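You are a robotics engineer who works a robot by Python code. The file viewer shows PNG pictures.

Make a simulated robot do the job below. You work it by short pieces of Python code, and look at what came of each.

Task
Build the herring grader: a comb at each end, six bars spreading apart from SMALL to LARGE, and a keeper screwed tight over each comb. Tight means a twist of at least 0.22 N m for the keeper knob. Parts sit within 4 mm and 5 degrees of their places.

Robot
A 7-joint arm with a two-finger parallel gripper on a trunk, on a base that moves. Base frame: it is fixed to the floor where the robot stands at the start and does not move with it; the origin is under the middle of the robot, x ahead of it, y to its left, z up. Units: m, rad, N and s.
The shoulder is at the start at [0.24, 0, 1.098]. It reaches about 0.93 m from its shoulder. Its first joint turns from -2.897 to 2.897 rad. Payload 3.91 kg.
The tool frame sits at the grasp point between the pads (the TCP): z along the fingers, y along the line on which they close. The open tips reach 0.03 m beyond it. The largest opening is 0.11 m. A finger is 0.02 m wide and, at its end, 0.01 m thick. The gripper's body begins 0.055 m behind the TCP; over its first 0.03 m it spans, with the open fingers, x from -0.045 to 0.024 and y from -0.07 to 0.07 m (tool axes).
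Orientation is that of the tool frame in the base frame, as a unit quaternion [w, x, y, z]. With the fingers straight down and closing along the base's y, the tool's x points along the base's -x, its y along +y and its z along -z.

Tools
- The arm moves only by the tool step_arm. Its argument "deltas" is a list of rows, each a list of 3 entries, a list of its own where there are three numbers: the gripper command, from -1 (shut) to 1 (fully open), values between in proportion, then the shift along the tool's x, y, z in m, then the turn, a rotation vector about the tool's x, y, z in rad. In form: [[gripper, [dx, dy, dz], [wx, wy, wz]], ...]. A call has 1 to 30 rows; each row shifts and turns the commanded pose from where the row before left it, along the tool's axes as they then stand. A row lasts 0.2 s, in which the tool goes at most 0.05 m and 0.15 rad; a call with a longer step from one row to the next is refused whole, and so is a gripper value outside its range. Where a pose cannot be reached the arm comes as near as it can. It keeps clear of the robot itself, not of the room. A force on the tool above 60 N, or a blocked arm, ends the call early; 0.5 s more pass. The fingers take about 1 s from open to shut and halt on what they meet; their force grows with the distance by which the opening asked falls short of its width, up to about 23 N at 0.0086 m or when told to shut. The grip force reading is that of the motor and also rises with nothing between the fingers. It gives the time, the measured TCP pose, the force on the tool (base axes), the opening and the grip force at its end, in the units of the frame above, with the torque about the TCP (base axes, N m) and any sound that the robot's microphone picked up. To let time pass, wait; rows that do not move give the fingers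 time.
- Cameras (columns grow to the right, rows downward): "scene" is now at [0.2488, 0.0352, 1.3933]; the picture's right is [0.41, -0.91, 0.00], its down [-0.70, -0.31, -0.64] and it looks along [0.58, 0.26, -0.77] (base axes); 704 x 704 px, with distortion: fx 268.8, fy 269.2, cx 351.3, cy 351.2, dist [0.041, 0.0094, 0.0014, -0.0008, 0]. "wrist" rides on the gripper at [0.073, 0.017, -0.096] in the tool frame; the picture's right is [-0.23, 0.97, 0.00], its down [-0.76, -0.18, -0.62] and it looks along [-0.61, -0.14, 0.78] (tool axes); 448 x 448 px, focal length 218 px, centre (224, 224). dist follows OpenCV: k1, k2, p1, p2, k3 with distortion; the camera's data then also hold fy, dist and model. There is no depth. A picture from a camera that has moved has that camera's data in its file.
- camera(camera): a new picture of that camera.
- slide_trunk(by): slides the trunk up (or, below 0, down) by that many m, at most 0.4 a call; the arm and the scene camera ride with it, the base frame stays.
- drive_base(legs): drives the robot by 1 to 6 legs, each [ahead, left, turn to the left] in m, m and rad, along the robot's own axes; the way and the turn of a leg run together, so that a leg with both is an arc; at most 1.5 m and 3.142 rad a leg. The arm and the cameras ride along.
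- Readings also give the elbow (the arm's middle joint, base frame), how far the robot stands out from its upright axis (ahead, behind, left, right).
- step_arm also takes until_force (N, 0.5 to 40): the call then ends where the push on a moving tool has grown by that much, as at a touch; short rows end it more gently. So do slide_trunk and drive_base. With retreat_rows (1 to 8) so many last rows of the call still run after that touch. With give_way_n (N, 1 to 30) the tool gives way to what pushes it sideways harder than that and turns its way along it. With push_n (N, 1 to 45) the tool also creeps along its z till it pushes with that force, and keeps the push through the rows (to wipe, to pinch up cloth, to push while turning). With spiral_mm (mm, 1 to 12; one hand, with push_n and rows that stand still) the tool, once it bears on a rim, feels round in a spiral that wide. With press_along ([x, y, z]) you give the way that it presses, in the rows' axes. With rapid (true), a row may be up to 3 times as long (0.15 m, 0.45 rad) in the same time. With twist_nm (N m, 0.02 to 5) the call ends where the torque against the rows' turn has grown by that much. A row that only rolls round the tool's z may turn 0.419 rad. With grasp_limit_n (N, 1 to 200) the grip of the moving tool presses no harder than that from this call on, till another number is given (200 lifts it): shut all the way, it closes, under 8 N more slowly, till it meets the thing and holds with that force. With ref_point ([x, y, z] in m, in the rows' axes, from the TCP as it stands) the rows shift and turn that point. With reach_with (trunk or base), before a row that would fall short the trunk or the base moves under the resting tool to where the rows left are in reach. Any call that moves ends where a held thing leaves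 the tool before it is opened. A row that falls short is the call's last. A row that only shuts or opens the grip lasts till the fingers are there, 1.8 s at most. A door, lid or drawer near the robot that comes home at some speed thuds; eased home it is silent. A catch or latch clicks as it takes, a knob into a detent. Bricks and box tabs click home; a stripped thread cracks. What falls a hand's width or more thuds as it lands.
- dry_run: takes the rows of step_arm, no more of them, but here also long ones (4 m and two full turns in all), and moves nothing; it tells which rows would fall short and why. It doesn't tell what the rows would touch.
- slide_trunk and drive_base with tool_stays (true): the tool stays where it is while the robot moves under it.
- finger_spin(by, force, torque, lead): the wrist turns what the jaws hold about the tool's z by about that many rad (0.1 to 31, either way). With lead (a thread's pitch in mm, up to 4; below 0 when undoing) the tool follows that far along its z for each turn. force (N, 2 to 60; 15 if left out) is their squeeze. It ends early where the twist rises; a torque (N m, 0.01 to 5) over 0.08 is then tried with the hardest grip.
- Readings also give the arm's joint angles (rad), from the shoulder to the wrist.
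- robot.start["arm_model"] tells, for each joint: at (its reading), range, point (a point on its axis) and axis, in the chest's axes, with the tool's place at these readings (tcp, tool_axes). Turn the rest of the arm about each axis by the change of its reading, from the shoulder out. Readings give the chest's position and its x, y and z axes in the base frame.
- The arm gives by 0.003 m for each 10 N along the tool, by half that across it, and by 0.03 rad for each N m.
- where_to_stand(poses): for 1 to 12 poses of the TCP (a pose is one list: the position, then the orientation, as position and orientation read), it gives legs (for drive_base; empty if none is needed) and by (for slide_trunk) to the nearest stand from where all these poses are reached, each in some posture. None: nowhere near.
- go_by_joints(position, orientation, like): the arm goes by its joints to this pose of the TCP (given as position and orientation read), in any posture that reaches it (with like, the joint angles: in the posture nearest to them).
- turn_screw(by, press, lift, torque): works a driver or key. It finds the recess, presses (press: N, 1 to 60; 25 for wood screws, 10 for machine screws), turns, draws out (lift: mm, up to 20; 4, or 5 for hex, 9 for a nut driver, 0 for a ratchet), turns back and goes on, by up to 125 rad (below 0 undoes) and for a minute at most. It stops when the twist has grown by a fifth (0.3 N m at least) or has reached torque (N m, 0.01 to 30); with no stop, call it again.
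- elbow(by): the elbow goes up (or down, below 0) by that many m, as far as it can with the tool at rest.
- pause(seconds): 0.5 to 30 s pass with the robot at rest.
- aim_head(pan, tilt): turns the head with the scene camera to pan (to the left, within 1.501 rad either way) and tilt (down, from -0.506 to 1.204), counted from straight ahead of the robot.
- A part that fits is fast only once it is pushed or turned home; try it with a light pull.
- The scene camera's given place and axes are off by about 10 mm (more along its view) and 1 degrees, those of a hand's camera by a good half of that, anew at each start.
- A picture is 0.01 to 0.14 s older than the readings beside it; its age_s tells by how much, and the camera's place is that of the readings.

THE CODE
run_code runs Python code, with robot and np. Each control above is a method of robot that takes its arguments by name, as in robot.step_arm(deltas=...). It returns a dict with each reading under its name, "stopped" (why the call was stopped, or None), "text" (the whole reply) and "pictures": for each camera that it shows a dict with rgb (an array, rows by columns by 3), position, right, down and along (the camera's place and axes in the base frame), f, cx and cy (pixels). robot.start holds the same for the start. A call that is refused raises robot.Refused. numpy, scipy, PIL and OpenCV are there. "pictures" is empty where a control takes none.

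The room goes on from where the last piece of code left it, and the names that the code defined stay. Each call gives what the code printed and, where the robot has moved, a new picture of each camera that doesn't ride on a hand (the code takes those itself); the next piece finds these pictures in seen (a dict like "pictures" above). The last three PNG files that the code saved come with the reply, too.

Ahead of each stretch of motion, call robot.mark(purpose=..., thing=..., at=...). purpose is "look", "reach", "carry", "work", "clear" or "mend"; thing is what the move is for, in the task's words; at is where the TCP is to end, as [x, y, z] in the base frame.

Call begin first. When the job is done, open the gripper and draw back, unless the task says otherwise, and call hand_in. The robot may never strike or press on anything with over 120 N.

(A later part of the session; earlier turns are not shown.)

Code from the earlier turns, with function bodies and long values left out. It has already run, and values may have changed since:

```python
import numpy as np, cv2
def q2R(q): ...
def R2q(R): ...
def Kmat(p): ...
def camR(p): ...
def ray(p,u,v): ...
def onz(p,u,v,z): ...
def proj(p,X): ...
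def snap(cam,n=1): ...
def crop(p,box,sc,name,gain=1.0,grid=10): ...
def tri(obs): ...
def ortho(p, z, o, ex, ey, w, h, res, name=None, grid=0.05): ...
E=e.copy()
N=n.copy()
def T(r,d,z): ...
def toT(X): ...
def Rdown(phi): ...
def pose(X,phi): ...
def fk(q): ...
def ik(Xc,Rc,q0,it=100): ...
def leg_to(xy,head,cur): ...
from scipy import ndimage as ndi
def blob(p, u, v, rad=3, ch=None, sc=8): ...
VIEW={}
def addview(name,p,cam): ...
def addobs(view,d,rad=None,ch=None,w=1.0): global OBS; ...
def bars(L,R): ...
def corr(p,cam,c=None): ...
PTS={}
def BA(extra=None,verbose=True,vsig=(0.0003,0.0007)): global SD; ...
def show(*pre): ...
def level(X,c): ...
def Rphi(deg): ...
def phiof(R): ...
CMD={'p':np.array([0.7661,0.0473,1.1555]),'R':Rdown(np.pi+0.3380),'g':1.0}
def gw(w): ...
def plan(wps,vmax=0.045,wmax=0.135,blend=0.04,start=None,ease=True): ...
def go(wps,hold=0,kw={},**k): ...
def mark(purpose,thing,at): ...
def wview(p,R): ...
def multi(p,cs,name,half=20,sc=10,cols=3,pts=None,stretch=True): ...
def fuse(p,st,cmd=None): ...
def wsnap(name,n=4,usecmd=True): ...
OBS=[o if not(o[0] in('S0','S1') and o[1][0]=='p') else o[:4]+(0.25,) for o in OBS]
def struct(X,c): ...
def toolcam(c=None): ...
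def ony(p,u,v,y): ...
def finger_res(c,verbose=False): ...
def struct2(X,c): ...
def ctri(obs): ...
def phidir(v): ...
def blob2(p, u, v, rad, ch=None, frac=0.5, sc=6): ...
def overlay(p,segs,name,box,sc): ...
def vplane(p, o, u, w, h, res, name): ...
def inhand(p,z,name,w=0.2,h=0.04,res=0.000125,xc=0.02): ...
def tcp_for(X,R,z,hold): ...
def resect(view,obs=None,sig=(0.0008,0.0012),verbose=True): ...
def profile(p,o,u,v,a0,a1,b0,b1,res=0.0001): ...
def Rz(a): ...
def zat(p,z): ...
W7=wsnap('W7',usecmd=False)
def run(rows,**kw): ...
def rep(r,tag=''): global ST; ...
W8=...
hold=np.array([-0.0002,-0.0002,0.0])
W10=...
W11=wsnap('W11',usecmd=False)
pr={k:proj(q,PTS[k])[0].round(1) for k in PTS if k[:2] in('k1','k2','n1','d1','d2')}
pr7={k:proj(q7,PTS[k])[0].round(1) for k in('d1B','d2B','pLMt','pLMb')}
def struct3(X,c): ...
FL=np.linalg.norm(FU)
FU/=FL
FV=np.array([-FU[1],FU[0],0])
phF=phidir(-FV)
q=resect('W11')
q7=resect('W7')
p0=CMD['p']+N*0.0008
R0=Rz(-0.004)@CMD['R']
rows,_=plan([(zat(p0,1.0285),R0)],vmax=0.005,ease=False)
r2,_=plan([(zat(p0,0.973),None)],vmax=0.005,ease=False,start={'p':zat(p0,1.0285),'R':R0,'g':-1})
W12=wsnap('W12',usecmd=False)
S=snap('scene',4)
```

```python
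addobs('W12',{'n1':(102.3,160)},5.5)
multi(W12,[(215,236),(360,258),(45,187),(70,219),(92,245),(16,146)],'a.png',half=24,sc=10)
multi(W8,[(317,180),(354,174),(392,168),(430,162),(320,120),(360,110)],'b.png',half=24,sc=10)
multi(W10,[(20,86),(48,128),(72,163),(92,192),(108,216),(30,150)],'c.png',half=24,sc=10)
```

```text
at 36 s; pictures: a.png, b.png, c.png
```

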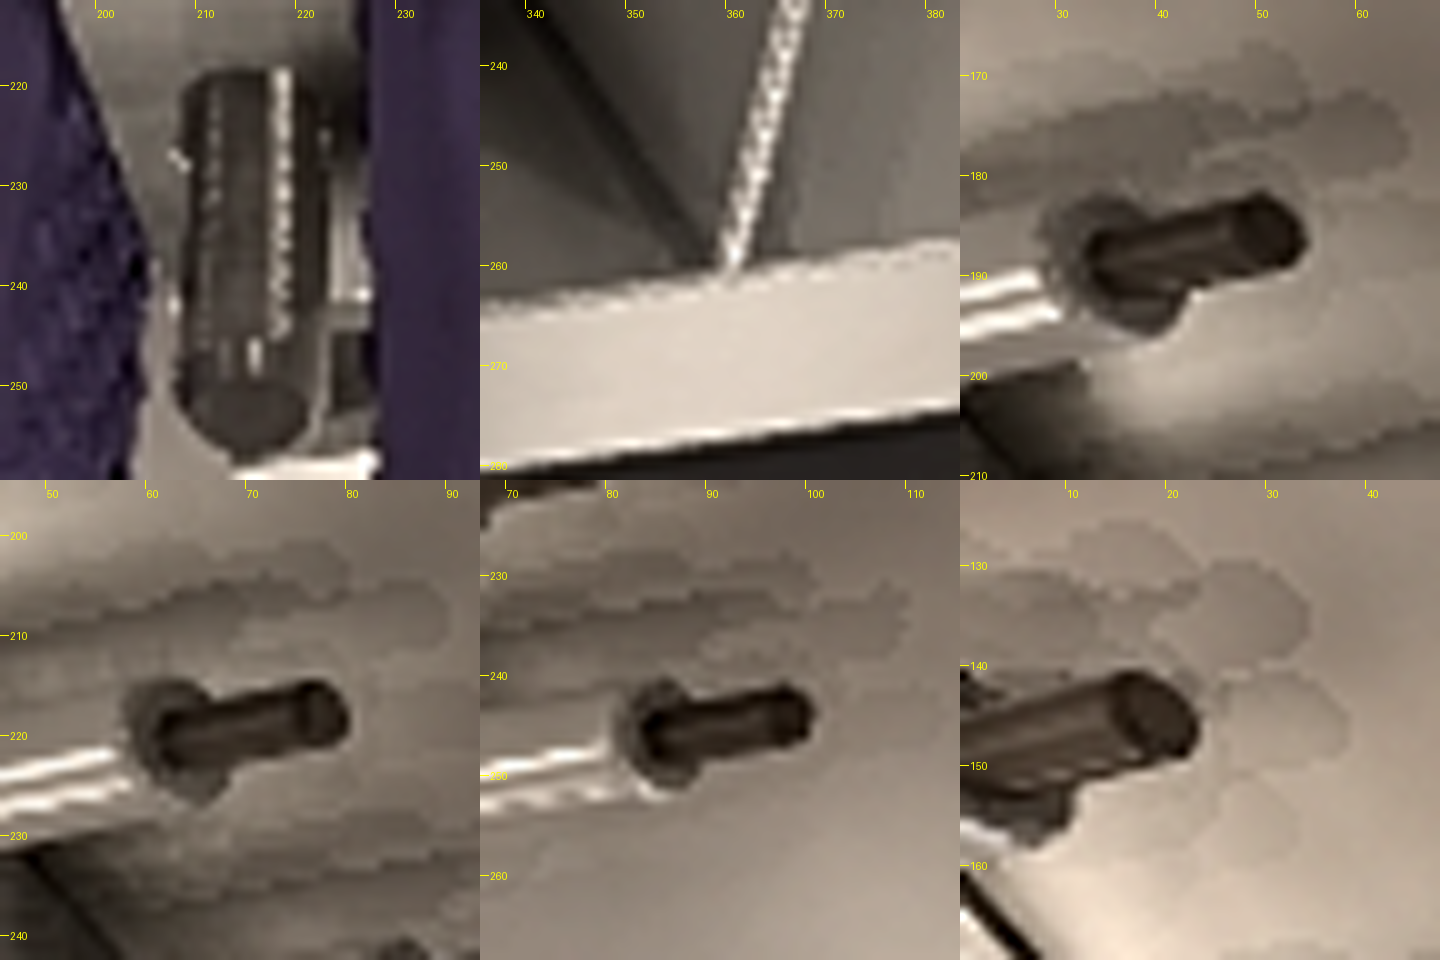

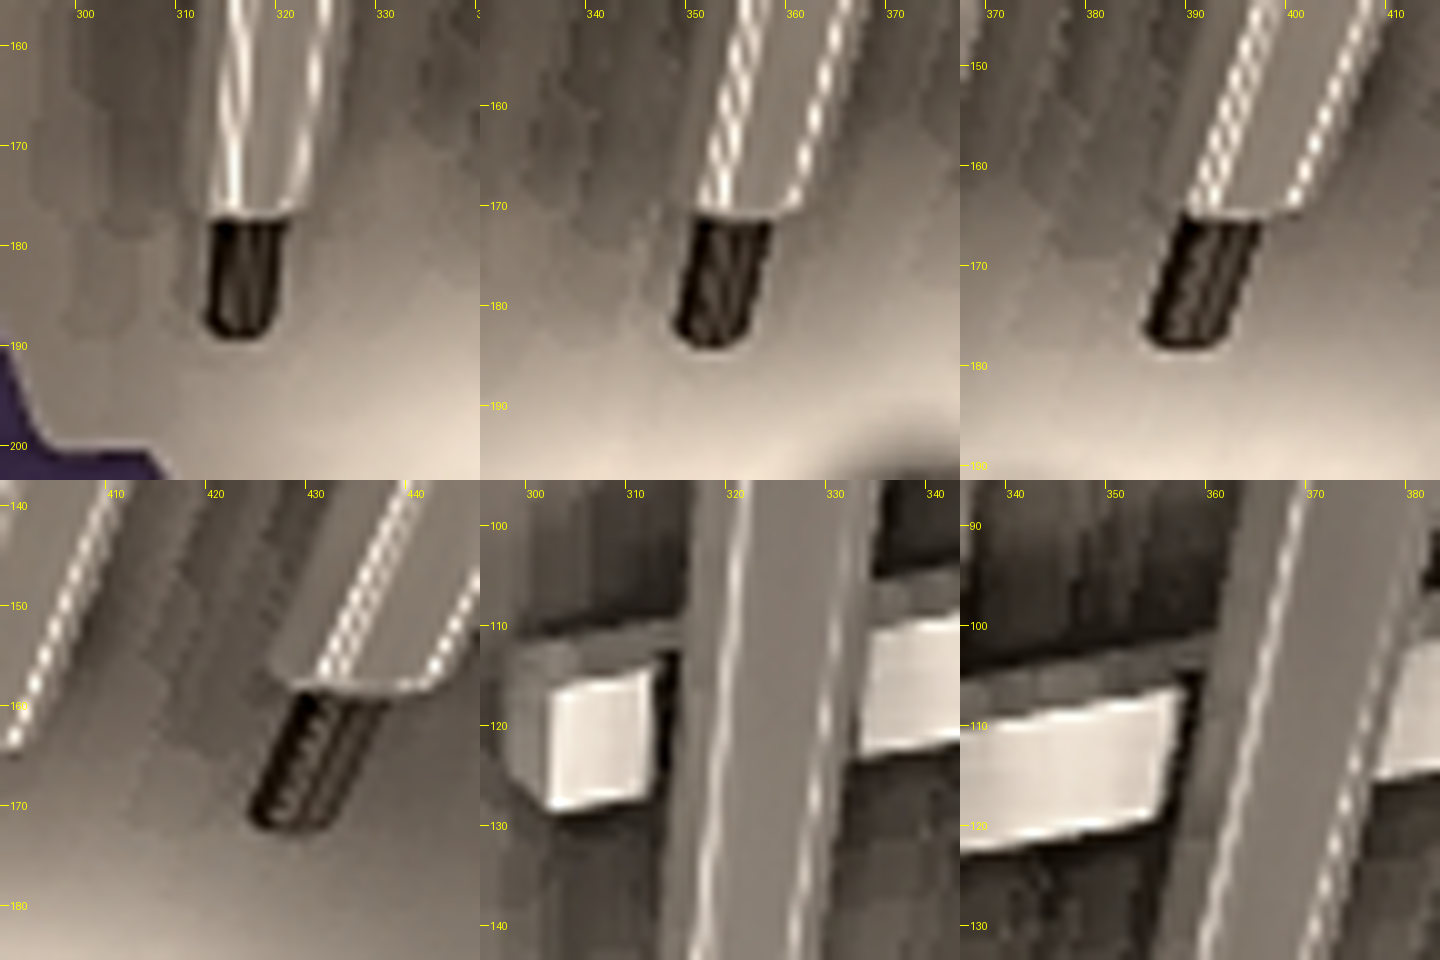

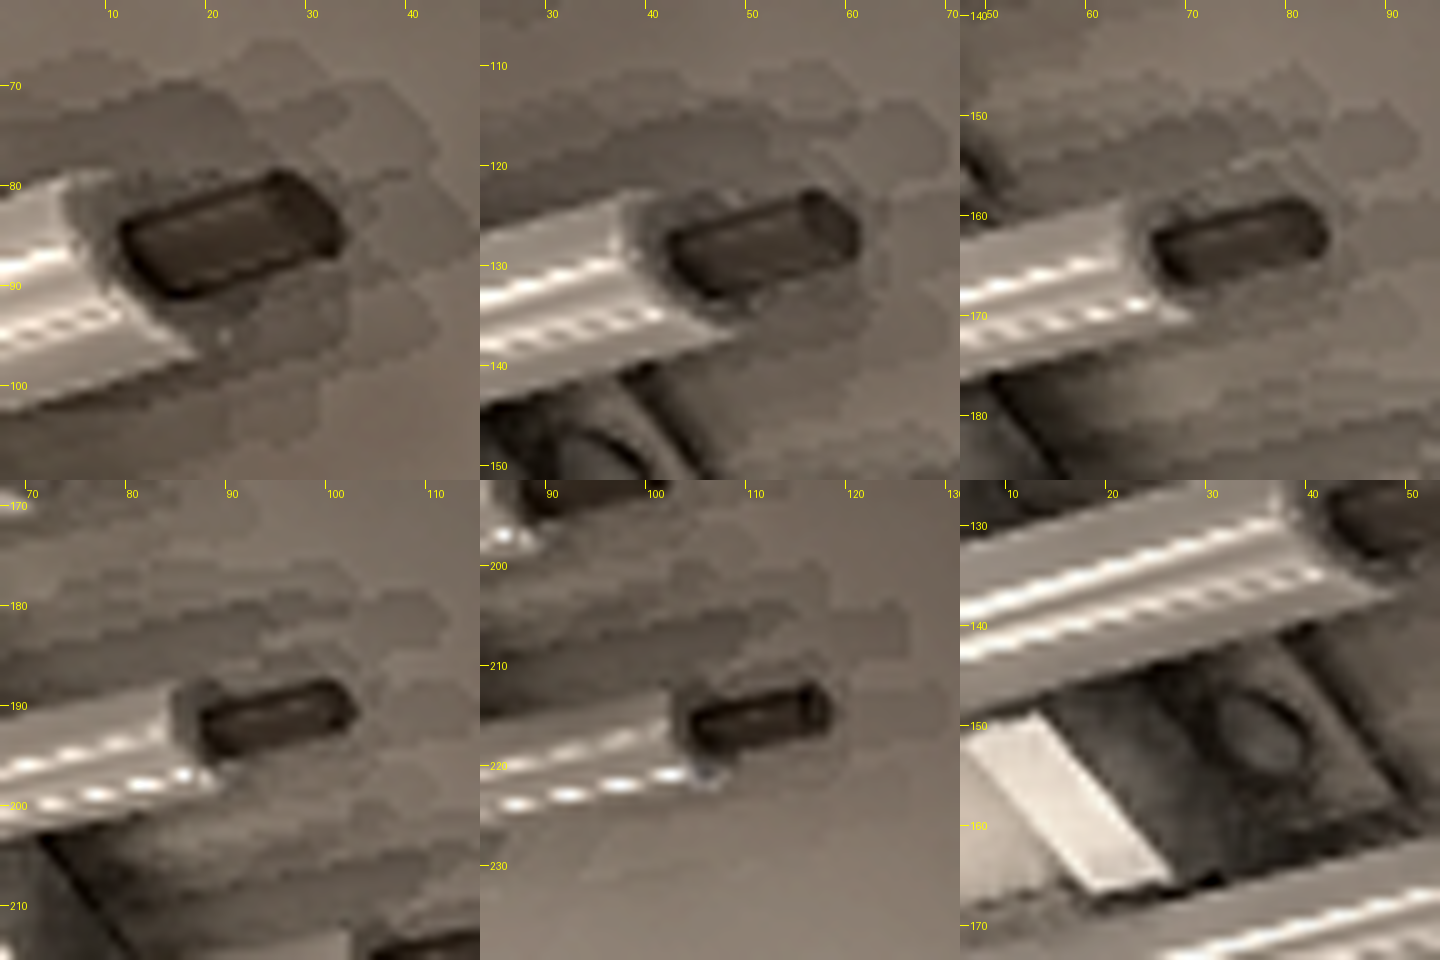

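```python
addobs('W12',{'pRMt':(215.0,252.3)},w=.4);addobs('W12',{'d2B':(360.5,261.2)},w=.6)
addobs('W7',{'pLMt':(212.8,247.2)},w=.4)
def cyl(c0,c1,rad,n=24):
    a=(c1-c0)/np.linalg.norm(c1-c0);e1=np.cross(a,[0,0,1.]);e1/=np.linalg.norm(e1);e2=np.cross(a,e1)
    t=np.linspace(0,2*np.pi,n,endpoint=False);ring=rad*(np.cos(t)[:,None]*e1+np.sin(t)[:,None]*e2);return np.vstack([c0+ring,c1+ring])
def pinbias(q,C,a,pl=.02,pr=.004,br=.008):
    # C pin centre, a unit vector outward
    uv0=proj(q,C)[0];sc=10;R=25
    def ras(P):
        h=cv2.convexHull(((proj(q,P)-uv0+R)*sc*16).astype(np.int32));m=np.zeros((2*R*sc,2*R*sc),np.uint8);cv2.fillConvexPoly(m,h,1,shift=4);return m>0
    m=ras(cyl(C-a*pl/2,C+a*pl/2,pr))
    if (q['position']-(C-a*pl/2))@a<0: m&=~ras(cyl(C-a*(pl/2+.03),C-a*pl/2,br))
    yy,xx=np.nonzero(m);return np.array([xx.mean(),yy.mean()])/sc-R,m.sum()/sc/sc
def pinblob(p,uv,area,sc=6):
    R=int(np.sqrt(area)*1.3+4);g=p['rgb'].astype(np.float32).mean(2);x0=int(round(uv[0]))-R;y0=int(round(uv[1]))-R
    a=cv2.resize(cv2.getRectSubPix(g,(2*R+1,2*R+1),(float(x0+R),float(y0+R))),None,fx=sc,fy=sc,interpolation=cv2.INTER_CUBIC)
    yy,xx=np.mgrid[:a.shape[0],:a.shape[1]];X=x0+(xx+.5)/sc-.5;Y=y0+(yy+.5)/sc-.5;d=np.hypot(X-uv[0],Y-uv[1])
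    best=None
    for th in np.arange(40,150,2):
        lab,_=ndi.label(a<th);ids=np.unique(lab[d<1.5]);ids=ids[ids>0]
        if len(ids)==0: continue
        k=ndi.binary_fill_holes(np.isin(lab,ids));
        h=cv2.convexHull(np.argwhere(k)[:,::-1].astype(np.int32));m=np.zeros(a.shape,np.uint8);cv2.fillConvexPoly(m,h,1);k=m>0
        e=abs(k.sum()/sc/sc/area-0.95)
        if best is None or e<best[0]:best=(e,X[k].mean(),Y[k].mean(),th)
    return best
def barobs(view,keys,w=.8):
    q=resect(view,verbose=False) if any(o[0]==view and o[1] in PTS for o in OBS) else corr(*VIEW[view]);out=[]
    for k in keys:
        i=k[1];a=PTS['b%sR'%i]-PTS['b%sL'%i];a/=np.linalg.norm(a);a=a if k[2]=='R' else -a
        b,area=pinbias(q,PTS[k],a);uv=proj(q,PTS[k])[0];res=pinblob(VIEW[view][0],uv+b,area)
        m=np.array(res[1:3])-b;out.append((k,(m-uv).round(1).tolist(),round(res[0],2)))
        if res[0]<.15: addobs(view,{k:tuple(m)},w=w)
    print(view,out)
allb=['b%d%s'%(i,s_) for i in range(1,7) for s_ in 'LR']
OBS=[o for o in OBS if not(o[0]=='W2' and o[1][0]=='b')]
for it in range(2):
    for v in('S0','S1'):barobs(v,allb,.6)
    barobs('W1',allb);barobs('W8',['b1L','b2L','b3L']);barobs('W10',['b1L','b2L','b3L','b4L','b5L']);barobs('W12',['b1L','b2L','b3L']);barobs('W2',['b1L','b2L'],.5)
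    BA(struct3,verbose=it==1,vsig=(0.0008,0.0012))
show('b','pLM','pRM')
FU=(PTS['pRMb']-PTS['pLMb']);FU[2]=0;FL=np.linalg.norm(FU);FU/=FL;FV=np.array([-FU[1],FU[0],0]);phF=phidir(-FV)
ortho(resect('W1'),PTS['b1L'][2],T(.275,.187,0),E,N,.44,.26,.0003,'a.png',grid=.01)
```

```text
S0 [('b1L', [0.3, 0.2], np.float64(0.03)), ('b1R', [-0.9, 0.1], np.float64(0.01)), ('b2L', [0.3, 0.1], np.float64(0.01)), ('b2R', [-0.9, 0.0], np.float64(0.01)), ('b3L', [0.4, 0.0], np.float64(0.03)), ('b3R', [-1.0, 0.1], np.float64(0.01)), ('b4L', [0.4, 0.1], np.float64(0.02)), ('b4R', [-1.2, 0.1], np.float64(0.01)), ('b5L', [0.3, 0.0], np.float64(0.06)), ('b5R', [-1.2, 0.2], np.float64(0.03)), ('b6L', [0.1, 0.1], np.float64(0.02)), ('b6R', [-1.3, 0.2], np.float64(0.01))]
S1 [('b1L', [-0.1, 0.2], np.float64(0.02)), ('b1R', [-2.3, -0.2], np.float64(0.0)), ('b2L', [-0.0, 0.2], np.float64(0.01)), ('b2R', [-2.4, -0.2], np.float64(0.02)), ('b3L', [0.1, 0.3], np.float64(0.02)), ('b3R', [-2.7, -0.2], np.float64(0.01)), ('b4L', [-0.0, -0.0], np.float64(0.01)), ('b4R', [-2.9, -0.2], np.float64(0.0)), ('b5L', [0.1, 0.4], np.float64(0.06)), ('b5R', [-3.0, -0.2], np.float64(0.01)), ('b6L', [-0.3, -0.5], np.float64(0.02)), ('b6R', [-3.5, -0.2], np.float64(0.05))]
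W1 [('b1L', [-1.3, 0.1], np.float64(0.01)), ('b1R', [1.0, -0.2], np.float64(0.01)), ('b2L', [-1.5, 0.5], np.float64(0.0)), ('b2R', [1.1, -0.1], np.float64(0.0)), ('b3L', [-1.8, 0.3], np.float64(0.01)), ('b3R', [1.4, -0.1], np.float64(0.02)), ('b4L', [-2.0, 0.6], np.float64(0.0)), ('b4R', [1.5, -0.0], np.float64(0.01)), ('b5L', [-2.1, 0.7], np.float64(0.03)), ('b5R', [1.9, -0.0], np.float64(0.01)), ('b6L', [-2.1, 1.2], np.float64(0.04)), ('b6R', [2.0, -0.4], np.float64(0.01))]
W8 [('b1L', [-2.2, -1.2], np.float64(0.0)), ('b2L', [-2.3, -1.3], np.float64(0.0)), ('b3L', [-2.0, -1.5], np.float64(0.0))]
W10 [('b1L', [0.4, 0.4], np.float64(0.0)), ('b2L', [0.5, 0.7], np.float64(0.01)), ('b3L', [0.7, 1.0], np.float64(0.02)), ('b4L', [1.3, 2.2], np.float64(0.0)), ('b5L', [2.2, 2.9], np.float64(0.04))]
W12 [('b1L', [0.1, -0.0], np.float64(0.01)), ('b2L', [0.3, 0.0], np.float64(0.01)), ('b3L', [1.0, 1.1], np.float64(0.01))]
W2 [('b1L', [-0.3, 0.3], np.float64(0.02)), ('b2L', [-0.7, 0.4], np.float64(0.04))]
scene [ -0.    1.4   9.4  13.2 -13.3   4.3] [1.1 1.4 1.6 1.6 1.4 1.3]
wrist [ 3.6 -5.7  2.  -0.4 11.  -3. ] [0.2 0.9 1.2 1.2 1.  1. ]
S0 [('b1L', [-0.0, -0.0], np.float64(0.04)), ('b1R', [0.1, 0.1], np.float64(0.01)), ('b2L', [-0.2, -0.0], np.float64(0.0)), ('b2R', [0.1, 0.0], np.float64(0.02)), ('b3L', [-0.0, -0.1], np.float64(0.02)), ('b3R', [0.2, 0.1], np.float64(0.01)), ('b4L', [-0.1, 0.0], np.float64(0.01)), ('b4R', [0.0, 0.0], np.float64(0.01)), ('b5L', [-0.2, -0.1], np.float64(0.05)), ('b5R', [0.1, 0.1], np.float64(0.03)), ('b6L', [-0.2, -0.0], np.float64(0.01)), ('b6R', [0.2, -0.0], np.float64(0.0))]
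S1 [('b1L', [-0.2, 0.1], np.float64(0.01)), ('b1R', [-0.1, -0.1], np.float64(0.01)), ('b2L', [-0.2, 0.1], np.float64(0.02)), ('b2R', [-0.0, 0.0], np.float64(0.01)), ('b3L', [-0.1, 0.3], np.float64(0.03)), ('b3R', [0.1, 0.1], np.float64(0.01)), ('b4L', [-0.2, 0.2], np.float64(0.02)), ('b4R', [0.1, 0.1], np.float64(0.0)), ('b5L', [0.1, 0.7], np.float64(0.08)), ('b5R', [0.4, 0.2], np.float64(0.01)), ('b6L', [-0.2, -0.1], np.float64(0.04)), ('b6R', [0.2, 0.1], np.float64(0.03))]
W1 [('b1L', [-0.0, -0.1], np.float64(0.0)), ('b1R', [-0.1, 0.0], np.float64(0.0)), ('b2L', [-0.0, 0.2], np.float64(0.01)), ('b2R', [-0.0, 0.0], np.float64(0.01)), ('b3L', [-0.0, -0.2], np.float64(0.01)), ('b3R', [0.1, 0.0], np.float64(0.01)), ('b4L', [-0.0, -0.3], np.float64(0.01)), ('b4R', [0.0, 0.1], np.float64(0.01)), ('b5L', [-0.0, -0.5], np.float64(0.05)), ('b5R', [0.3, 0.1], np.float64(0.0)), ('b6L', [-0.1, -0.1], np.float64(0.06)), ('b6R', [0.1, 0.0], np.float64(0.0))]
W8 [('b1L', [-0.3, 0.2], np.float64(0.0)), ('b2L', [-0.2, 0.2], np.float64(0.0)), ('b3L', [0.1, 0.0], np.float64(0.0))]
W10 [('b1L', [-0.1, 0.0], np.float64(0.01)), ('b2L', [-0.1, 0.1], np.float64(0.01)), ('b3L', [-0.0, -0.1], np.float64(0.0)), ('b4L', [0.0, 0.3], np.float64(0.01)), ('b5L', [-0.0, -0.1], np.float64(0.01))]
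W12 [('b1L', [-0.3, -0.0], np.float64(0.01)), ('b2L', [-0.2, -0.3], np.float64(0.01)), ('b3L', [0.2, 0.5], np.float64(0.0))]
W2 [('b1L', [0.3, 0.2], np.float64(0.02)), ('b2L', [0.2, 0.6], np.float64(0.04))]
S0 39 rms 0.3 [('c2M', array([-0.1,  1.1])), ('k1M', array([ 0.2, -1.1])), ('pLFb', array([-0.9,  0.1])), ('pLMb', array([-0.9,  0.2]))]
S1 42 rms 0.35 [('pLMt', array([-1.1, -0.6])), ('pRFb', array([-0.3,  1.3])), ('pRMb', array([-0.1,  1.2])), ('pRFt', array([-0.7,  0.8]))]
W1 20 rms 0.13 []
W10 13 rms 0.13 []
W11 8 rms 0.11 []
W12 6 rms 0.24 []
W2 20 rms 0.4 [('pRFb', array([-0.5, -1.1])), ('d1F', array([-0.5,  0.9]))]
W3 11 rms 0.4 [('pLFb', array([-0.3, -1.2]))]
W4 5 rms 0.62 [('pLBb', array([ 1.4, -1.1]))]
W6 6 rms 0.17 []
W7 4 rms 0.26 []
W8 12 rms 0.18 []
scene [ -0.1   1.5   9.4  13.3 -13.2   4.3] [1.1 1.4 1.6 1.6 1.4 1.3]
wrist [ 3.6 -5.7  2.  -0.4 11.  -3.1] [0.2 0.9 1.2 1.2 1.  1. ]
b1L [ 86.2 292.9 868. ] [0.5 0.5 1.6]
b1R [463.9 290.7 868. ] [1.1 0.9 1.6]
b2L [ 85.9 251.  868. ] [0.5 0.5 1.6]
b2R [463.9 249.  868. ] [1.1 0.9 1.6]
b3L [ 85.6 209.3 868.1] [0.5 0.5 1.6]
b3R [463.4 207.1 868. ] [1.  0.9 1.6]
b4L [ 85.3 167.4 868. ] [0.5 0.5 1.6]
b4R [463.2 165.2 868. ] [1.  0.9 1.6]
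b5L [ 85.2 125.3 867.9] [0.5 0.5 1.6]
b5R [462.9 123.4 868. ] [0.9 0.9 1.6]
b6L [ 85.1  83.1 867.9] [0.6 0.6 1.6]
b6R [462.4  80.9 868. ] [0.9 0.9 1.6]
pLMb [-475.2  221.3  940.2] [0.5 0.5 1.6]
pLMt [-475.2  221.4  990.7] [0.5 0.5 1.6]
pRMb [-95.3 219.1 940.3] [0.4 0.4 1.6]
pRMt [-95.3 219.1 990.7] [0.5 0.4 1.6]
W1 resect [0.8 0.2 0.1 1.  0.3 0.4] {'n1': [-0.1, -0.0], 'n2': [0.2, 0.0], 'c2L': [-0.0, -0.0], 'c2R': [0.1, -0.1], 'k2M': [-0.1, -0.1], 'k2R': [0.1, -0.2], 'k1L': [0.1, -0.1], 'k1R': [-0.0, -0.0], 'b1L': [0.0, 0.1], 'b1R': [0.0, -0.0], 'b2L': [0.0, -0.2], 'b2R': [0.0, -0.0], 'b3L': [0.1, 0.3], 'b3R': [-0.1, -0.0], 'b4L': [0.1, 0.3], 'b4R': [-0.0, -0.1], 'b5L': [0.1, 0.3], 'b5R': [-0.3, -0.1], 'b6L': [0.2, 0.1], 'b6R': [-0.2, -0.0]}
at 36 s; pictures: a.png
```

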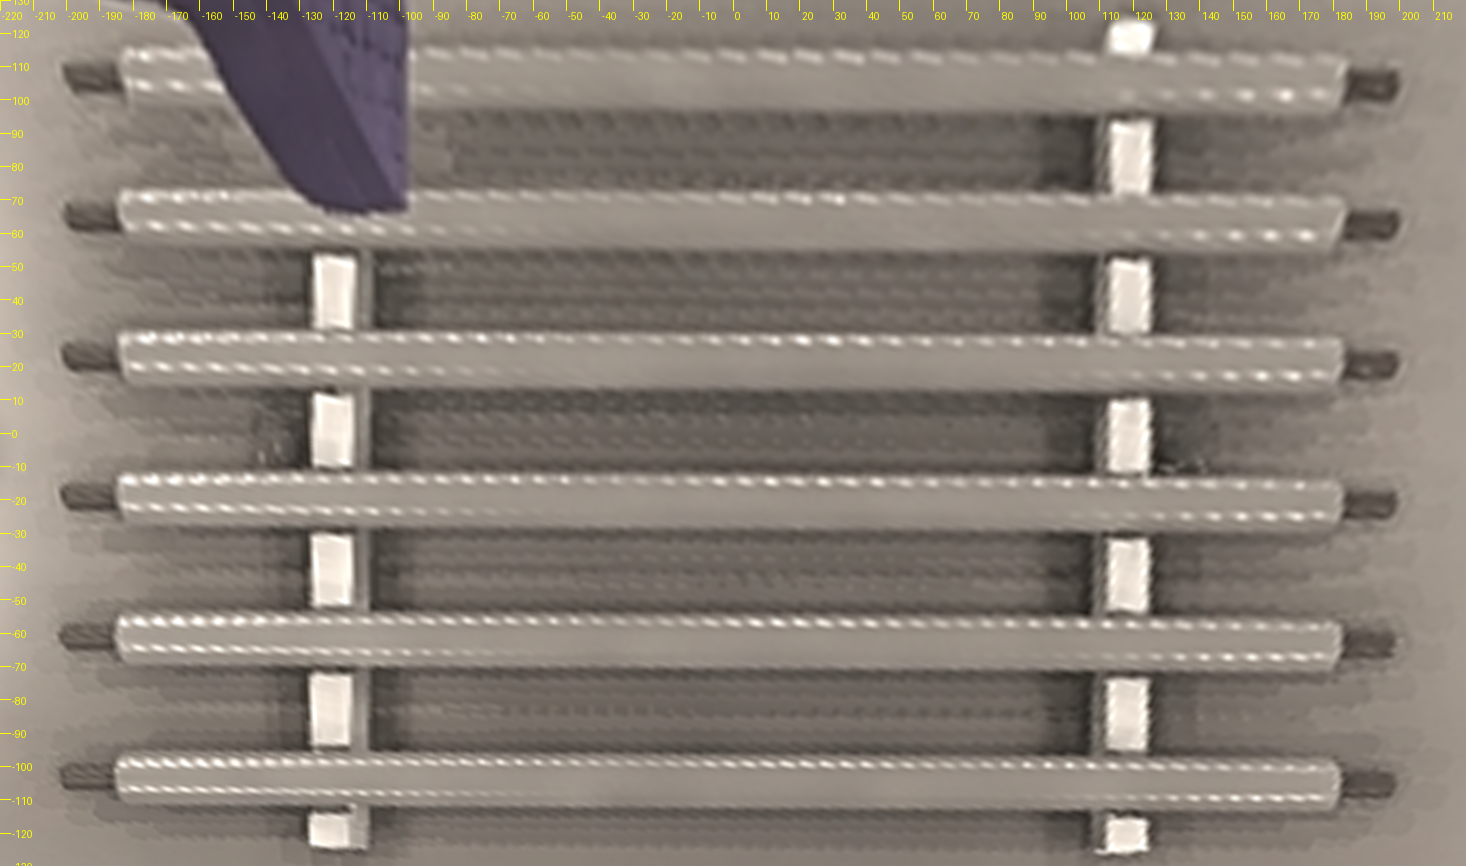

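```python
FC=(PTS['pRMb']+PTS['pLMb'])/2
def barpose(i):
    c=(PTS['b%dL'%i]+PTS['b%dR'%i])/2;return c,phidir(PTS['b%dR'%i]-PTS['b%dL'%i])
VL=[.075,.045,.015,-.015,-.045,-.075];VR=[.105,.063,.021,-.021,-.063,-.105];dVL=0.0005;dVR=0.0
def slot(i):
    a=PTS['pLMb']+FV*(VL[i-1]+dVL);b=PTS['pRMb']+FV*(VR[i-1]+dVR);return (a+b)/2,phidir(b-a)
mark('clear','the wide comb',zat(CMD['p'],1.06))
r=run([[gw(.032),[0,0,0],[0,0,0]]])
c,ph=barpose(1);g=zat(c,0.887)+E*0.0008-N*0.0007
wps=[(zat(CMD['p'],1.07),None),(zat(g-E*0.08,1.03),Rphi(ph-8)),(zat(g,0.95),Rphi(ph)),(g,None)]
rows,_=plan(wps,blend=[.035,.05,.03]);d=robot.dry_run(deltas=rows);print(len(rows),d['text'])
if 'every row' in d['text']:
    mark('reach','bar 1',g)
    r=run(rows)
    r=run([[-1,[0,0,0],[0,0,0]]])
    Wg=wsnap('G1');crop(Wg,(0,0,448,320),3,'a.png',grid=20)
    print('bar centre in tool',Wg['Rt'].T@(c-Wg['tcp'])*1000)
```

```text
t 37.2 | T [-95.1 219.  976.1] phi 179.69 | meas-cmd [-0.2  0.3  3.1] [0.  0.  2.3] | F [-0.4, -0.1, 0.2] M [0.03, 0.01, -0.01] w 0.0318 gf 0.0 q [ 0.98  1.84 -1.43  2.27  1.87 -1.5   1.31] elb [0.24 0.09 1.2 ]
    ['mean force: [0.25, 0.05, 0.27]']
18 every row is in reach
 t 41.3 | T [275.3 292.2 886.1] phi 269.70 | meas-cmd [-0.6  1.1 -0.9] [-0.5  2.8  0.6] | F [-0.2, -0.6, -0.3] M [-0.01, 0.02, 0.0] w 0.0318 gf 0.0 q [ 1.48  1.53 -1.57  1.73  1.54 -1.58 -1.32] elb [ 0.33 -0.06  1.09]
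 t 42.3 | T [275.4 292.3 886.1] phi 269.70 | meas-cmd [-0.4  1.1 -0.9] [-0.5  2.8  0.6] | F [0.7, -1.3, 0.0] M [0.02, 0.01, 0.0] w 0.0155 gf 22.8 q [ 1.48  1.53 -1.57  1.73  1.54 -1.58 -1.32] elb [ 0.33 -0.06  1.09]
    ['mean force: [-0.19, -0.01, 0.18]']
G1 cam-cmd [-0.1  1.6  0. ] [-0.3  2.2  0.3]
bar centre in tool [-0.61469177  0.21976595 18.68072869]
at 42 s; pictures: scene, a.png
```

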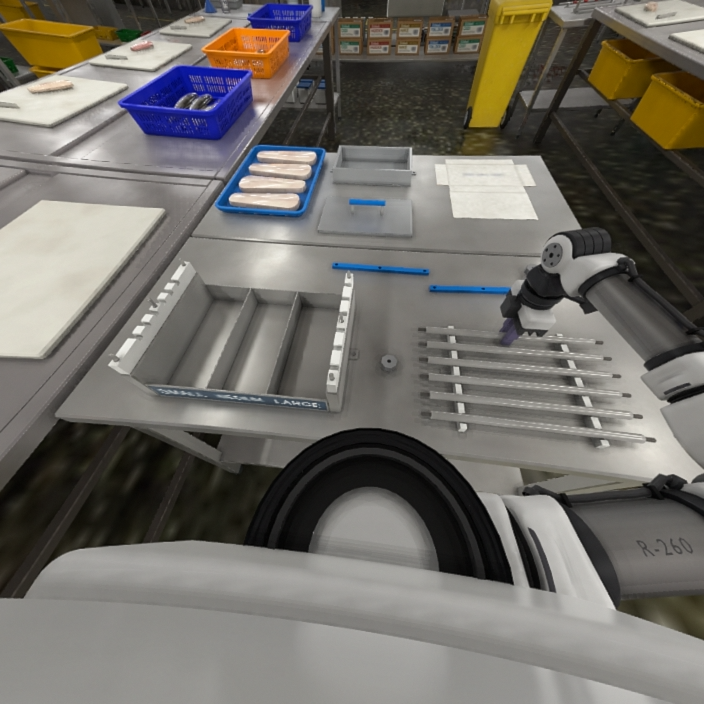

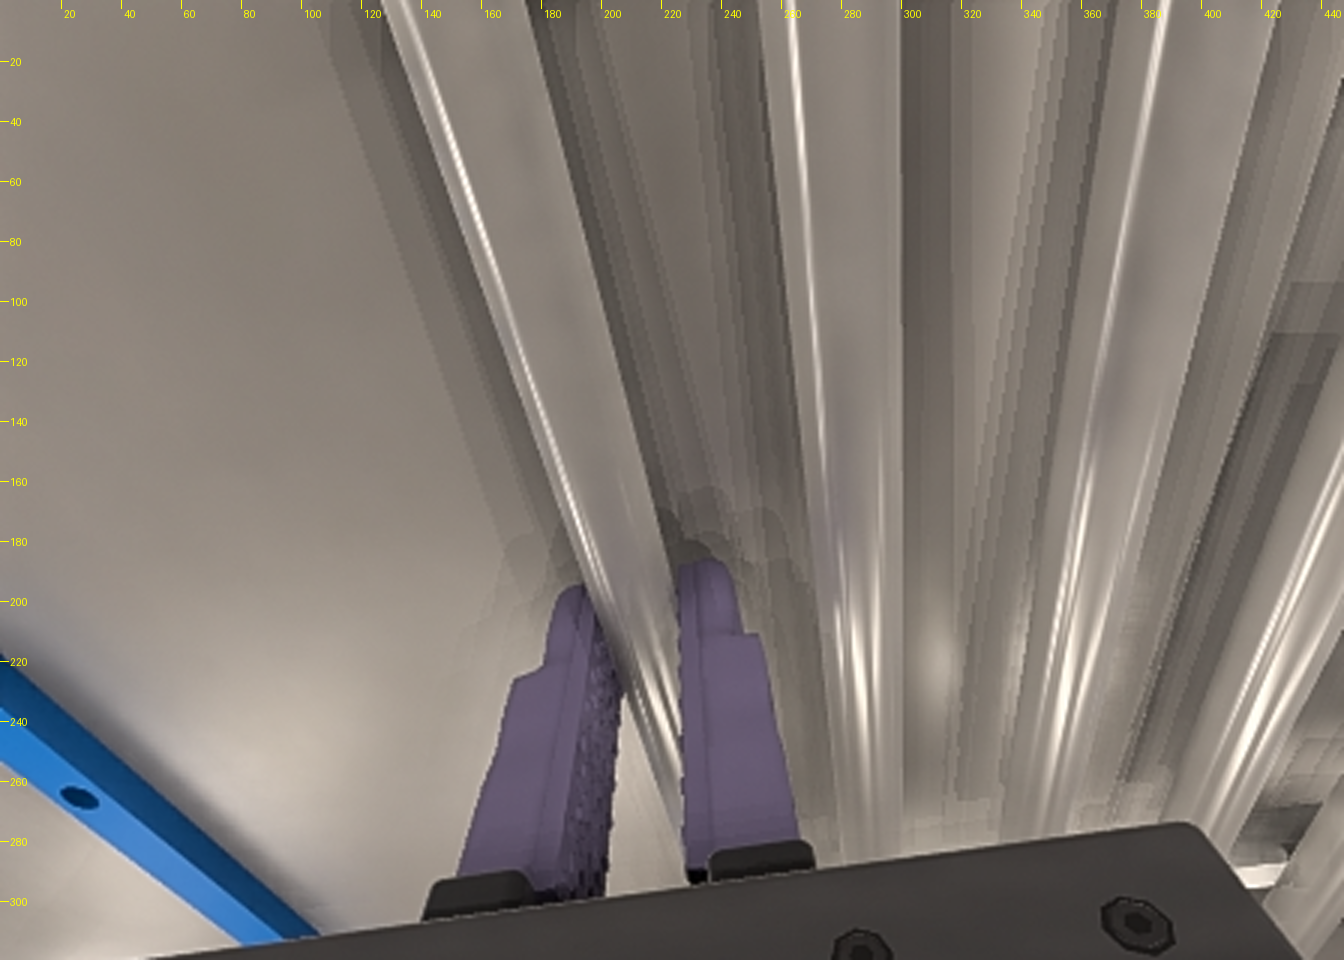

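```python
def carry_bar(i,holdx,zh=1.003,bias=(0.0006,-0.0009),yb=0.0):
    c,ph=slot(i);hv=tcp_for(c,Rphi(ph),zh,np.array([holdx,0,0]))+E*bias[0]+N*bias[1]
    p=CMD['p'].copy();tp=toT(p);th=toT(hv)
    wps=[(zat(p,0.975),None),(T(0.14,tp[1]+(th[1]-tp[1])*.3,1.058),Rphi((phiof(CMD['R'])*2+ph)/3)),(zat(hv+E*0.01,1.052),Rphi(ph+yb)),(hv,None)]
    rows,_=plan(wps,blend=[.05,.06,.03]);d=robot.dry_run(deltas=rows)
    if 'every row' not in d['text']: print(d['text']);return None
    mark('carry','bar %d'%i,zat(hv,0.984));return run(rows)
hx=-0.0006
r=carry_bar(1,hx)
H=wsnap('H1');crop(H,(0,0,448,320),3,'a.png',grid=20)
S=snap('scene',4);crop(S,(130,230,390,360),6,'b.png')
c,ph=slot(1);print('slot',toT(c)*1000,ph,'bar',toT(H['tcp']+H['Rt']@[hx,0,.0187])*1000,phiof(H['Rt']),'x axis',H['Rt'][:,0])
```

```text
t 46.4 | T [-283.6  308.  1004. ] phi 273.83 | meas-cmd [-0.  -1.6  1. ] [ 1.7 -1.1 -4.7] | F [0.1, 0.4, -1.5] M [-0.01, 0.03, -0.02] w 0.0155 gf 22.8 q [ 0.36  1.85 -1.54  1.73  1.85 -1.56 -0.26] elb [0.06 0.2  1.2 ]
H1 cam-cmd [-2.1 -0.2 -1.5] [ 1.9 -4.1 -3.7]
slot [-284.71456692  310.44373062  940.26057292] 274.1022881874486 bar [-284.86606138  308.98333243  984.11849686] 273.86335040675857 x axis [ 3.95310162e-01 -9.18547487e-01 -6.24438612e-04]
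at 46 s; pictures: scene, a.png, b.png
```

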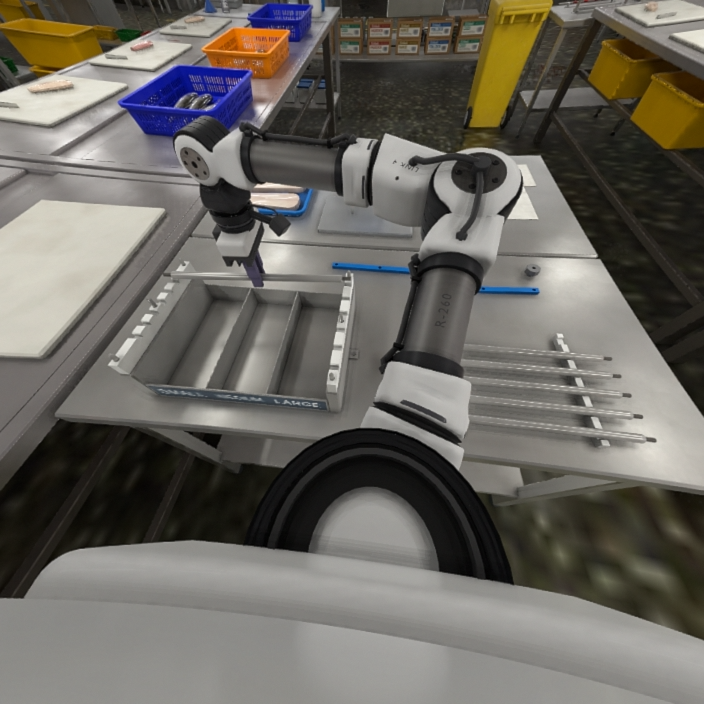

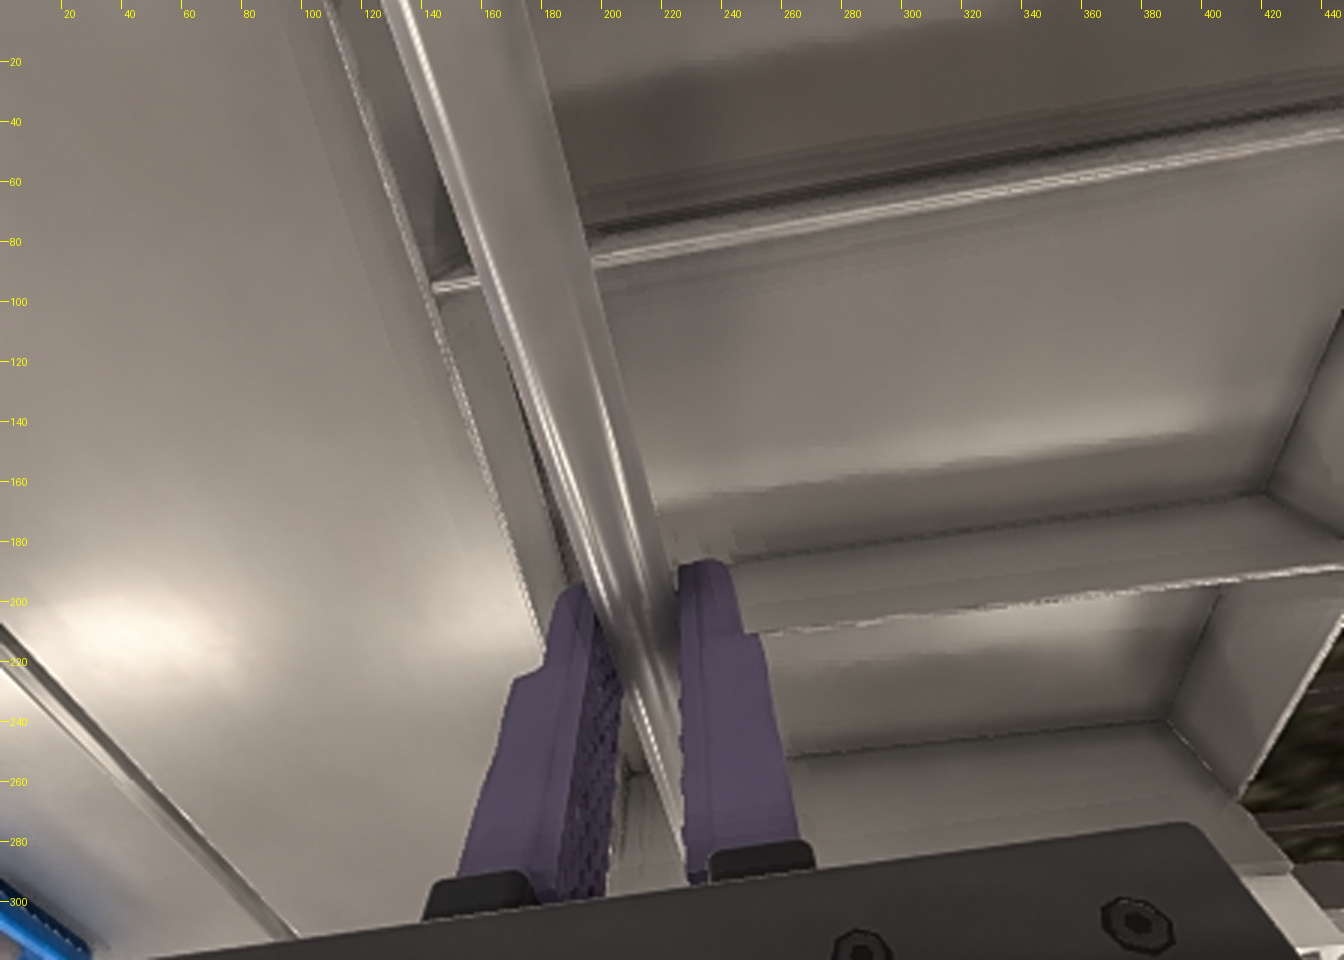

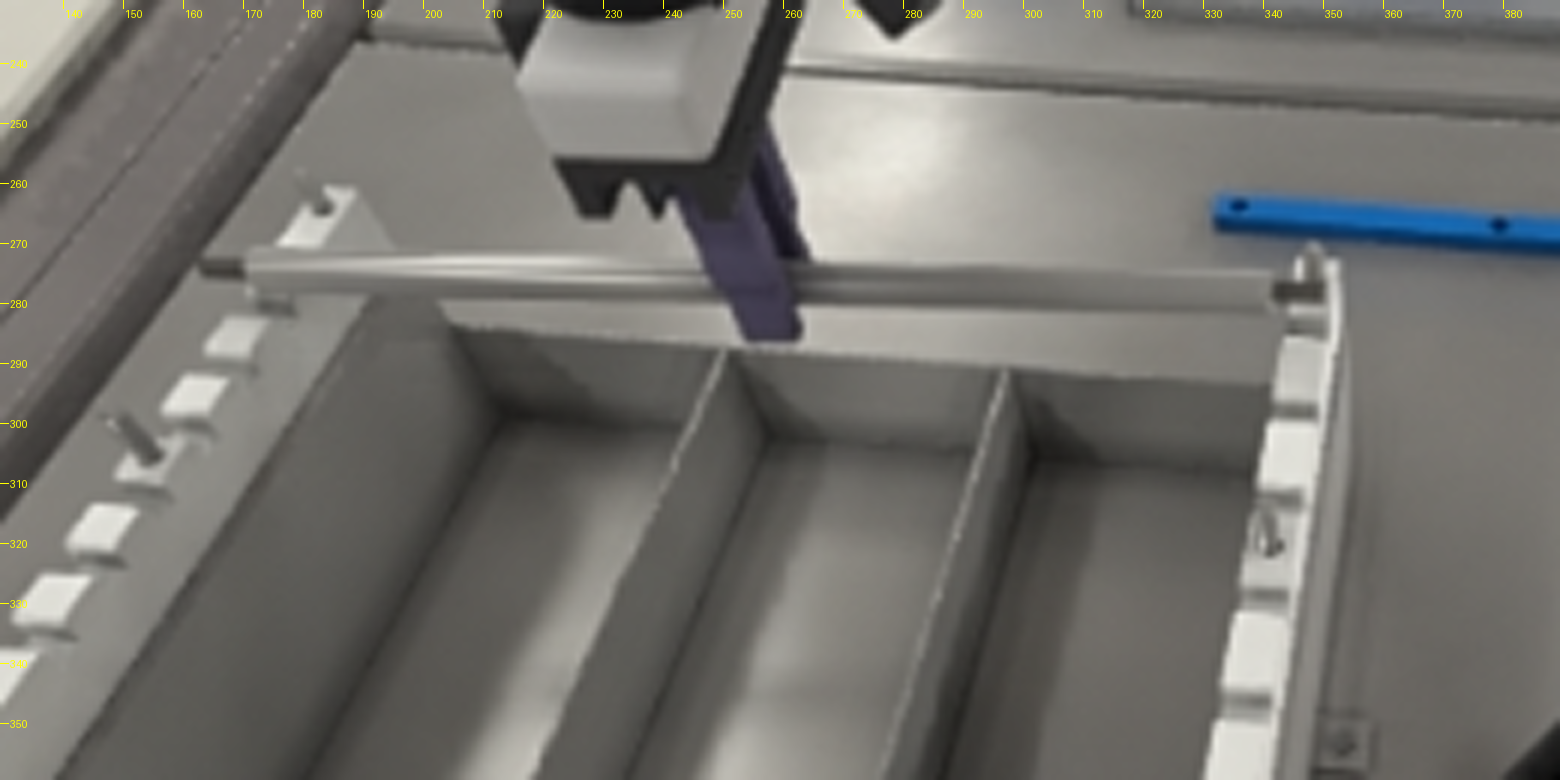

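```python
def autoobs(view,keys,tol=2.5):
    p,cam=VIEW[view];q=corr(p,cam);got={}
    for k in keys:
        uv=proj(q,PTS[k])[0];n_=p['rgb'].shape[0]
        if not(6<uv[0]<n_-6 and 6<uv[1]<(n_-6)):continue
        dep=(PTS[k]-q['position'])@q['along'];rad=max(2,0.0045*q['f']/dep+.3)
        px=p['rgb'][int(uv[1])-int(rad)-2:int(uv[1])+int(rad)+3,int(uv[0])-int(rad)-2:int(uv[0])+int(rad)+3].astype(float)
        if k[0]=='k' and (px[...,2]-px[...,0]).max()<70: continue
        u2=blob(p,*uv,rad,2 if k[0]=='k' else None)
        if np.hypot(*(np.array(u2)-uv))<tol: got[k]=u2
    addobs(view,got);return got
def frm(X): return np.array([(X-FC)@FU,(X-FC)@FV,X[2]])*1000
addview('SH1',S,'s');autoobs('SH1',['k1L','k1M','k2R','n2']);addobs('SH1',{'d1B':(249.9,287.6),'d2B':(297,290.8),'tR':(353.4,353.5)},w=.5)
qs=resect('SH1',sig=(0.002,0.002))
cc=H['tcp']+H['Rt']@[hx,0,.0187]
for sg in(-1,1):
    a=H['Rt'][:,0]*sg;C=cc+a*.1888;b,area=pinbias(qs,C,a);uv=proj(qs,C)[0];res=pinblob(S,uv+b,area);m=np.array(res[1:3])-b
    print('pred',frm(C).round(1),'seen',frm(onz(qs,*m,C[2])).round(1),res[0])
q=corr(H,'w');print(proj(q,PTS['d2B']))
def ridge(p,o,u,v,a0,a1,half=.004):
    b,pr=profile(p,o,u,v,a0,a1,-half,half);pr=ndi.gaussian_filter1d(pr,5);return round(float(b[np.argmax(pr)]*1000),1)
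print('div2',[ridge(q,PTS['d2B'],FV,FU,a,a+.02) for a in(-.03,-.1,-.17)],'div1',[ridge(q,PTS['d1B'],FV,FU,a,a+.02) for a in(-.13,-.2,-.26)],'rear',[ridge(q,PTS['d2B'],FU,FV,a,a+.02) for a in(.01,-.03,-.08)])
```

```text
SH1 resect [-0.1 -0.5  0.7 -0.4  0.3  0.1] {'k1L': [-0.2, 0.1], 'k1M': [0.0, 0.1], 'k2R': [0.0, 0.1], 'n2': [0.0, -0.1], 'd1B': [0.4, -0.3], 'd2B': [0.1, -0.0], 'tR': [-0.2, -0.4]}
pred [-188.4   75.   984.2] seen [-188.7   76.1  984.2] 0.5048107522513372
pred [188.1 102.6 984. ] seen [188.1 106.  984. ] 0.011590758505459098
[[140.99521946  96.00351926]]
div2 [-0.4, -0.0, -0.8] div1 [-1.2, -4.0, -1.4] rear [0.5, -0.8, 3.0]
at 46 s; pictures: none, as the robot has not moved
```

```python
p0=CMD['p']+N*0.0006;R0=Rz(0.003)@CMD['R']
rows,_=plan([(zat(p0,0.998),R0),(zat(p0,0.980),None)],vmax=0.005,blend=0.001,ease=False)
r=run(rows,until_force=6)
S=snap('scene',4);crop(S,(130,230,390,360),6,'b.png')
```

```text
t 47.8 | T [-282.1  310.1  980.3] phi 274.41 | meas-cmd [ 1.4 -0.   0.3] [ 3.3 -2.2  2.3] | F [0.4, 0.0, 0.3] M [0.01, 0.04, -0.03] w 0.0155 gf 23.1 q [ 0.36  1.82 -1.56  1.74  1.81 -1.53 -0.26] elb [0.06 0.21 1.19]
at 48 s; pictures: scene, b.png
```

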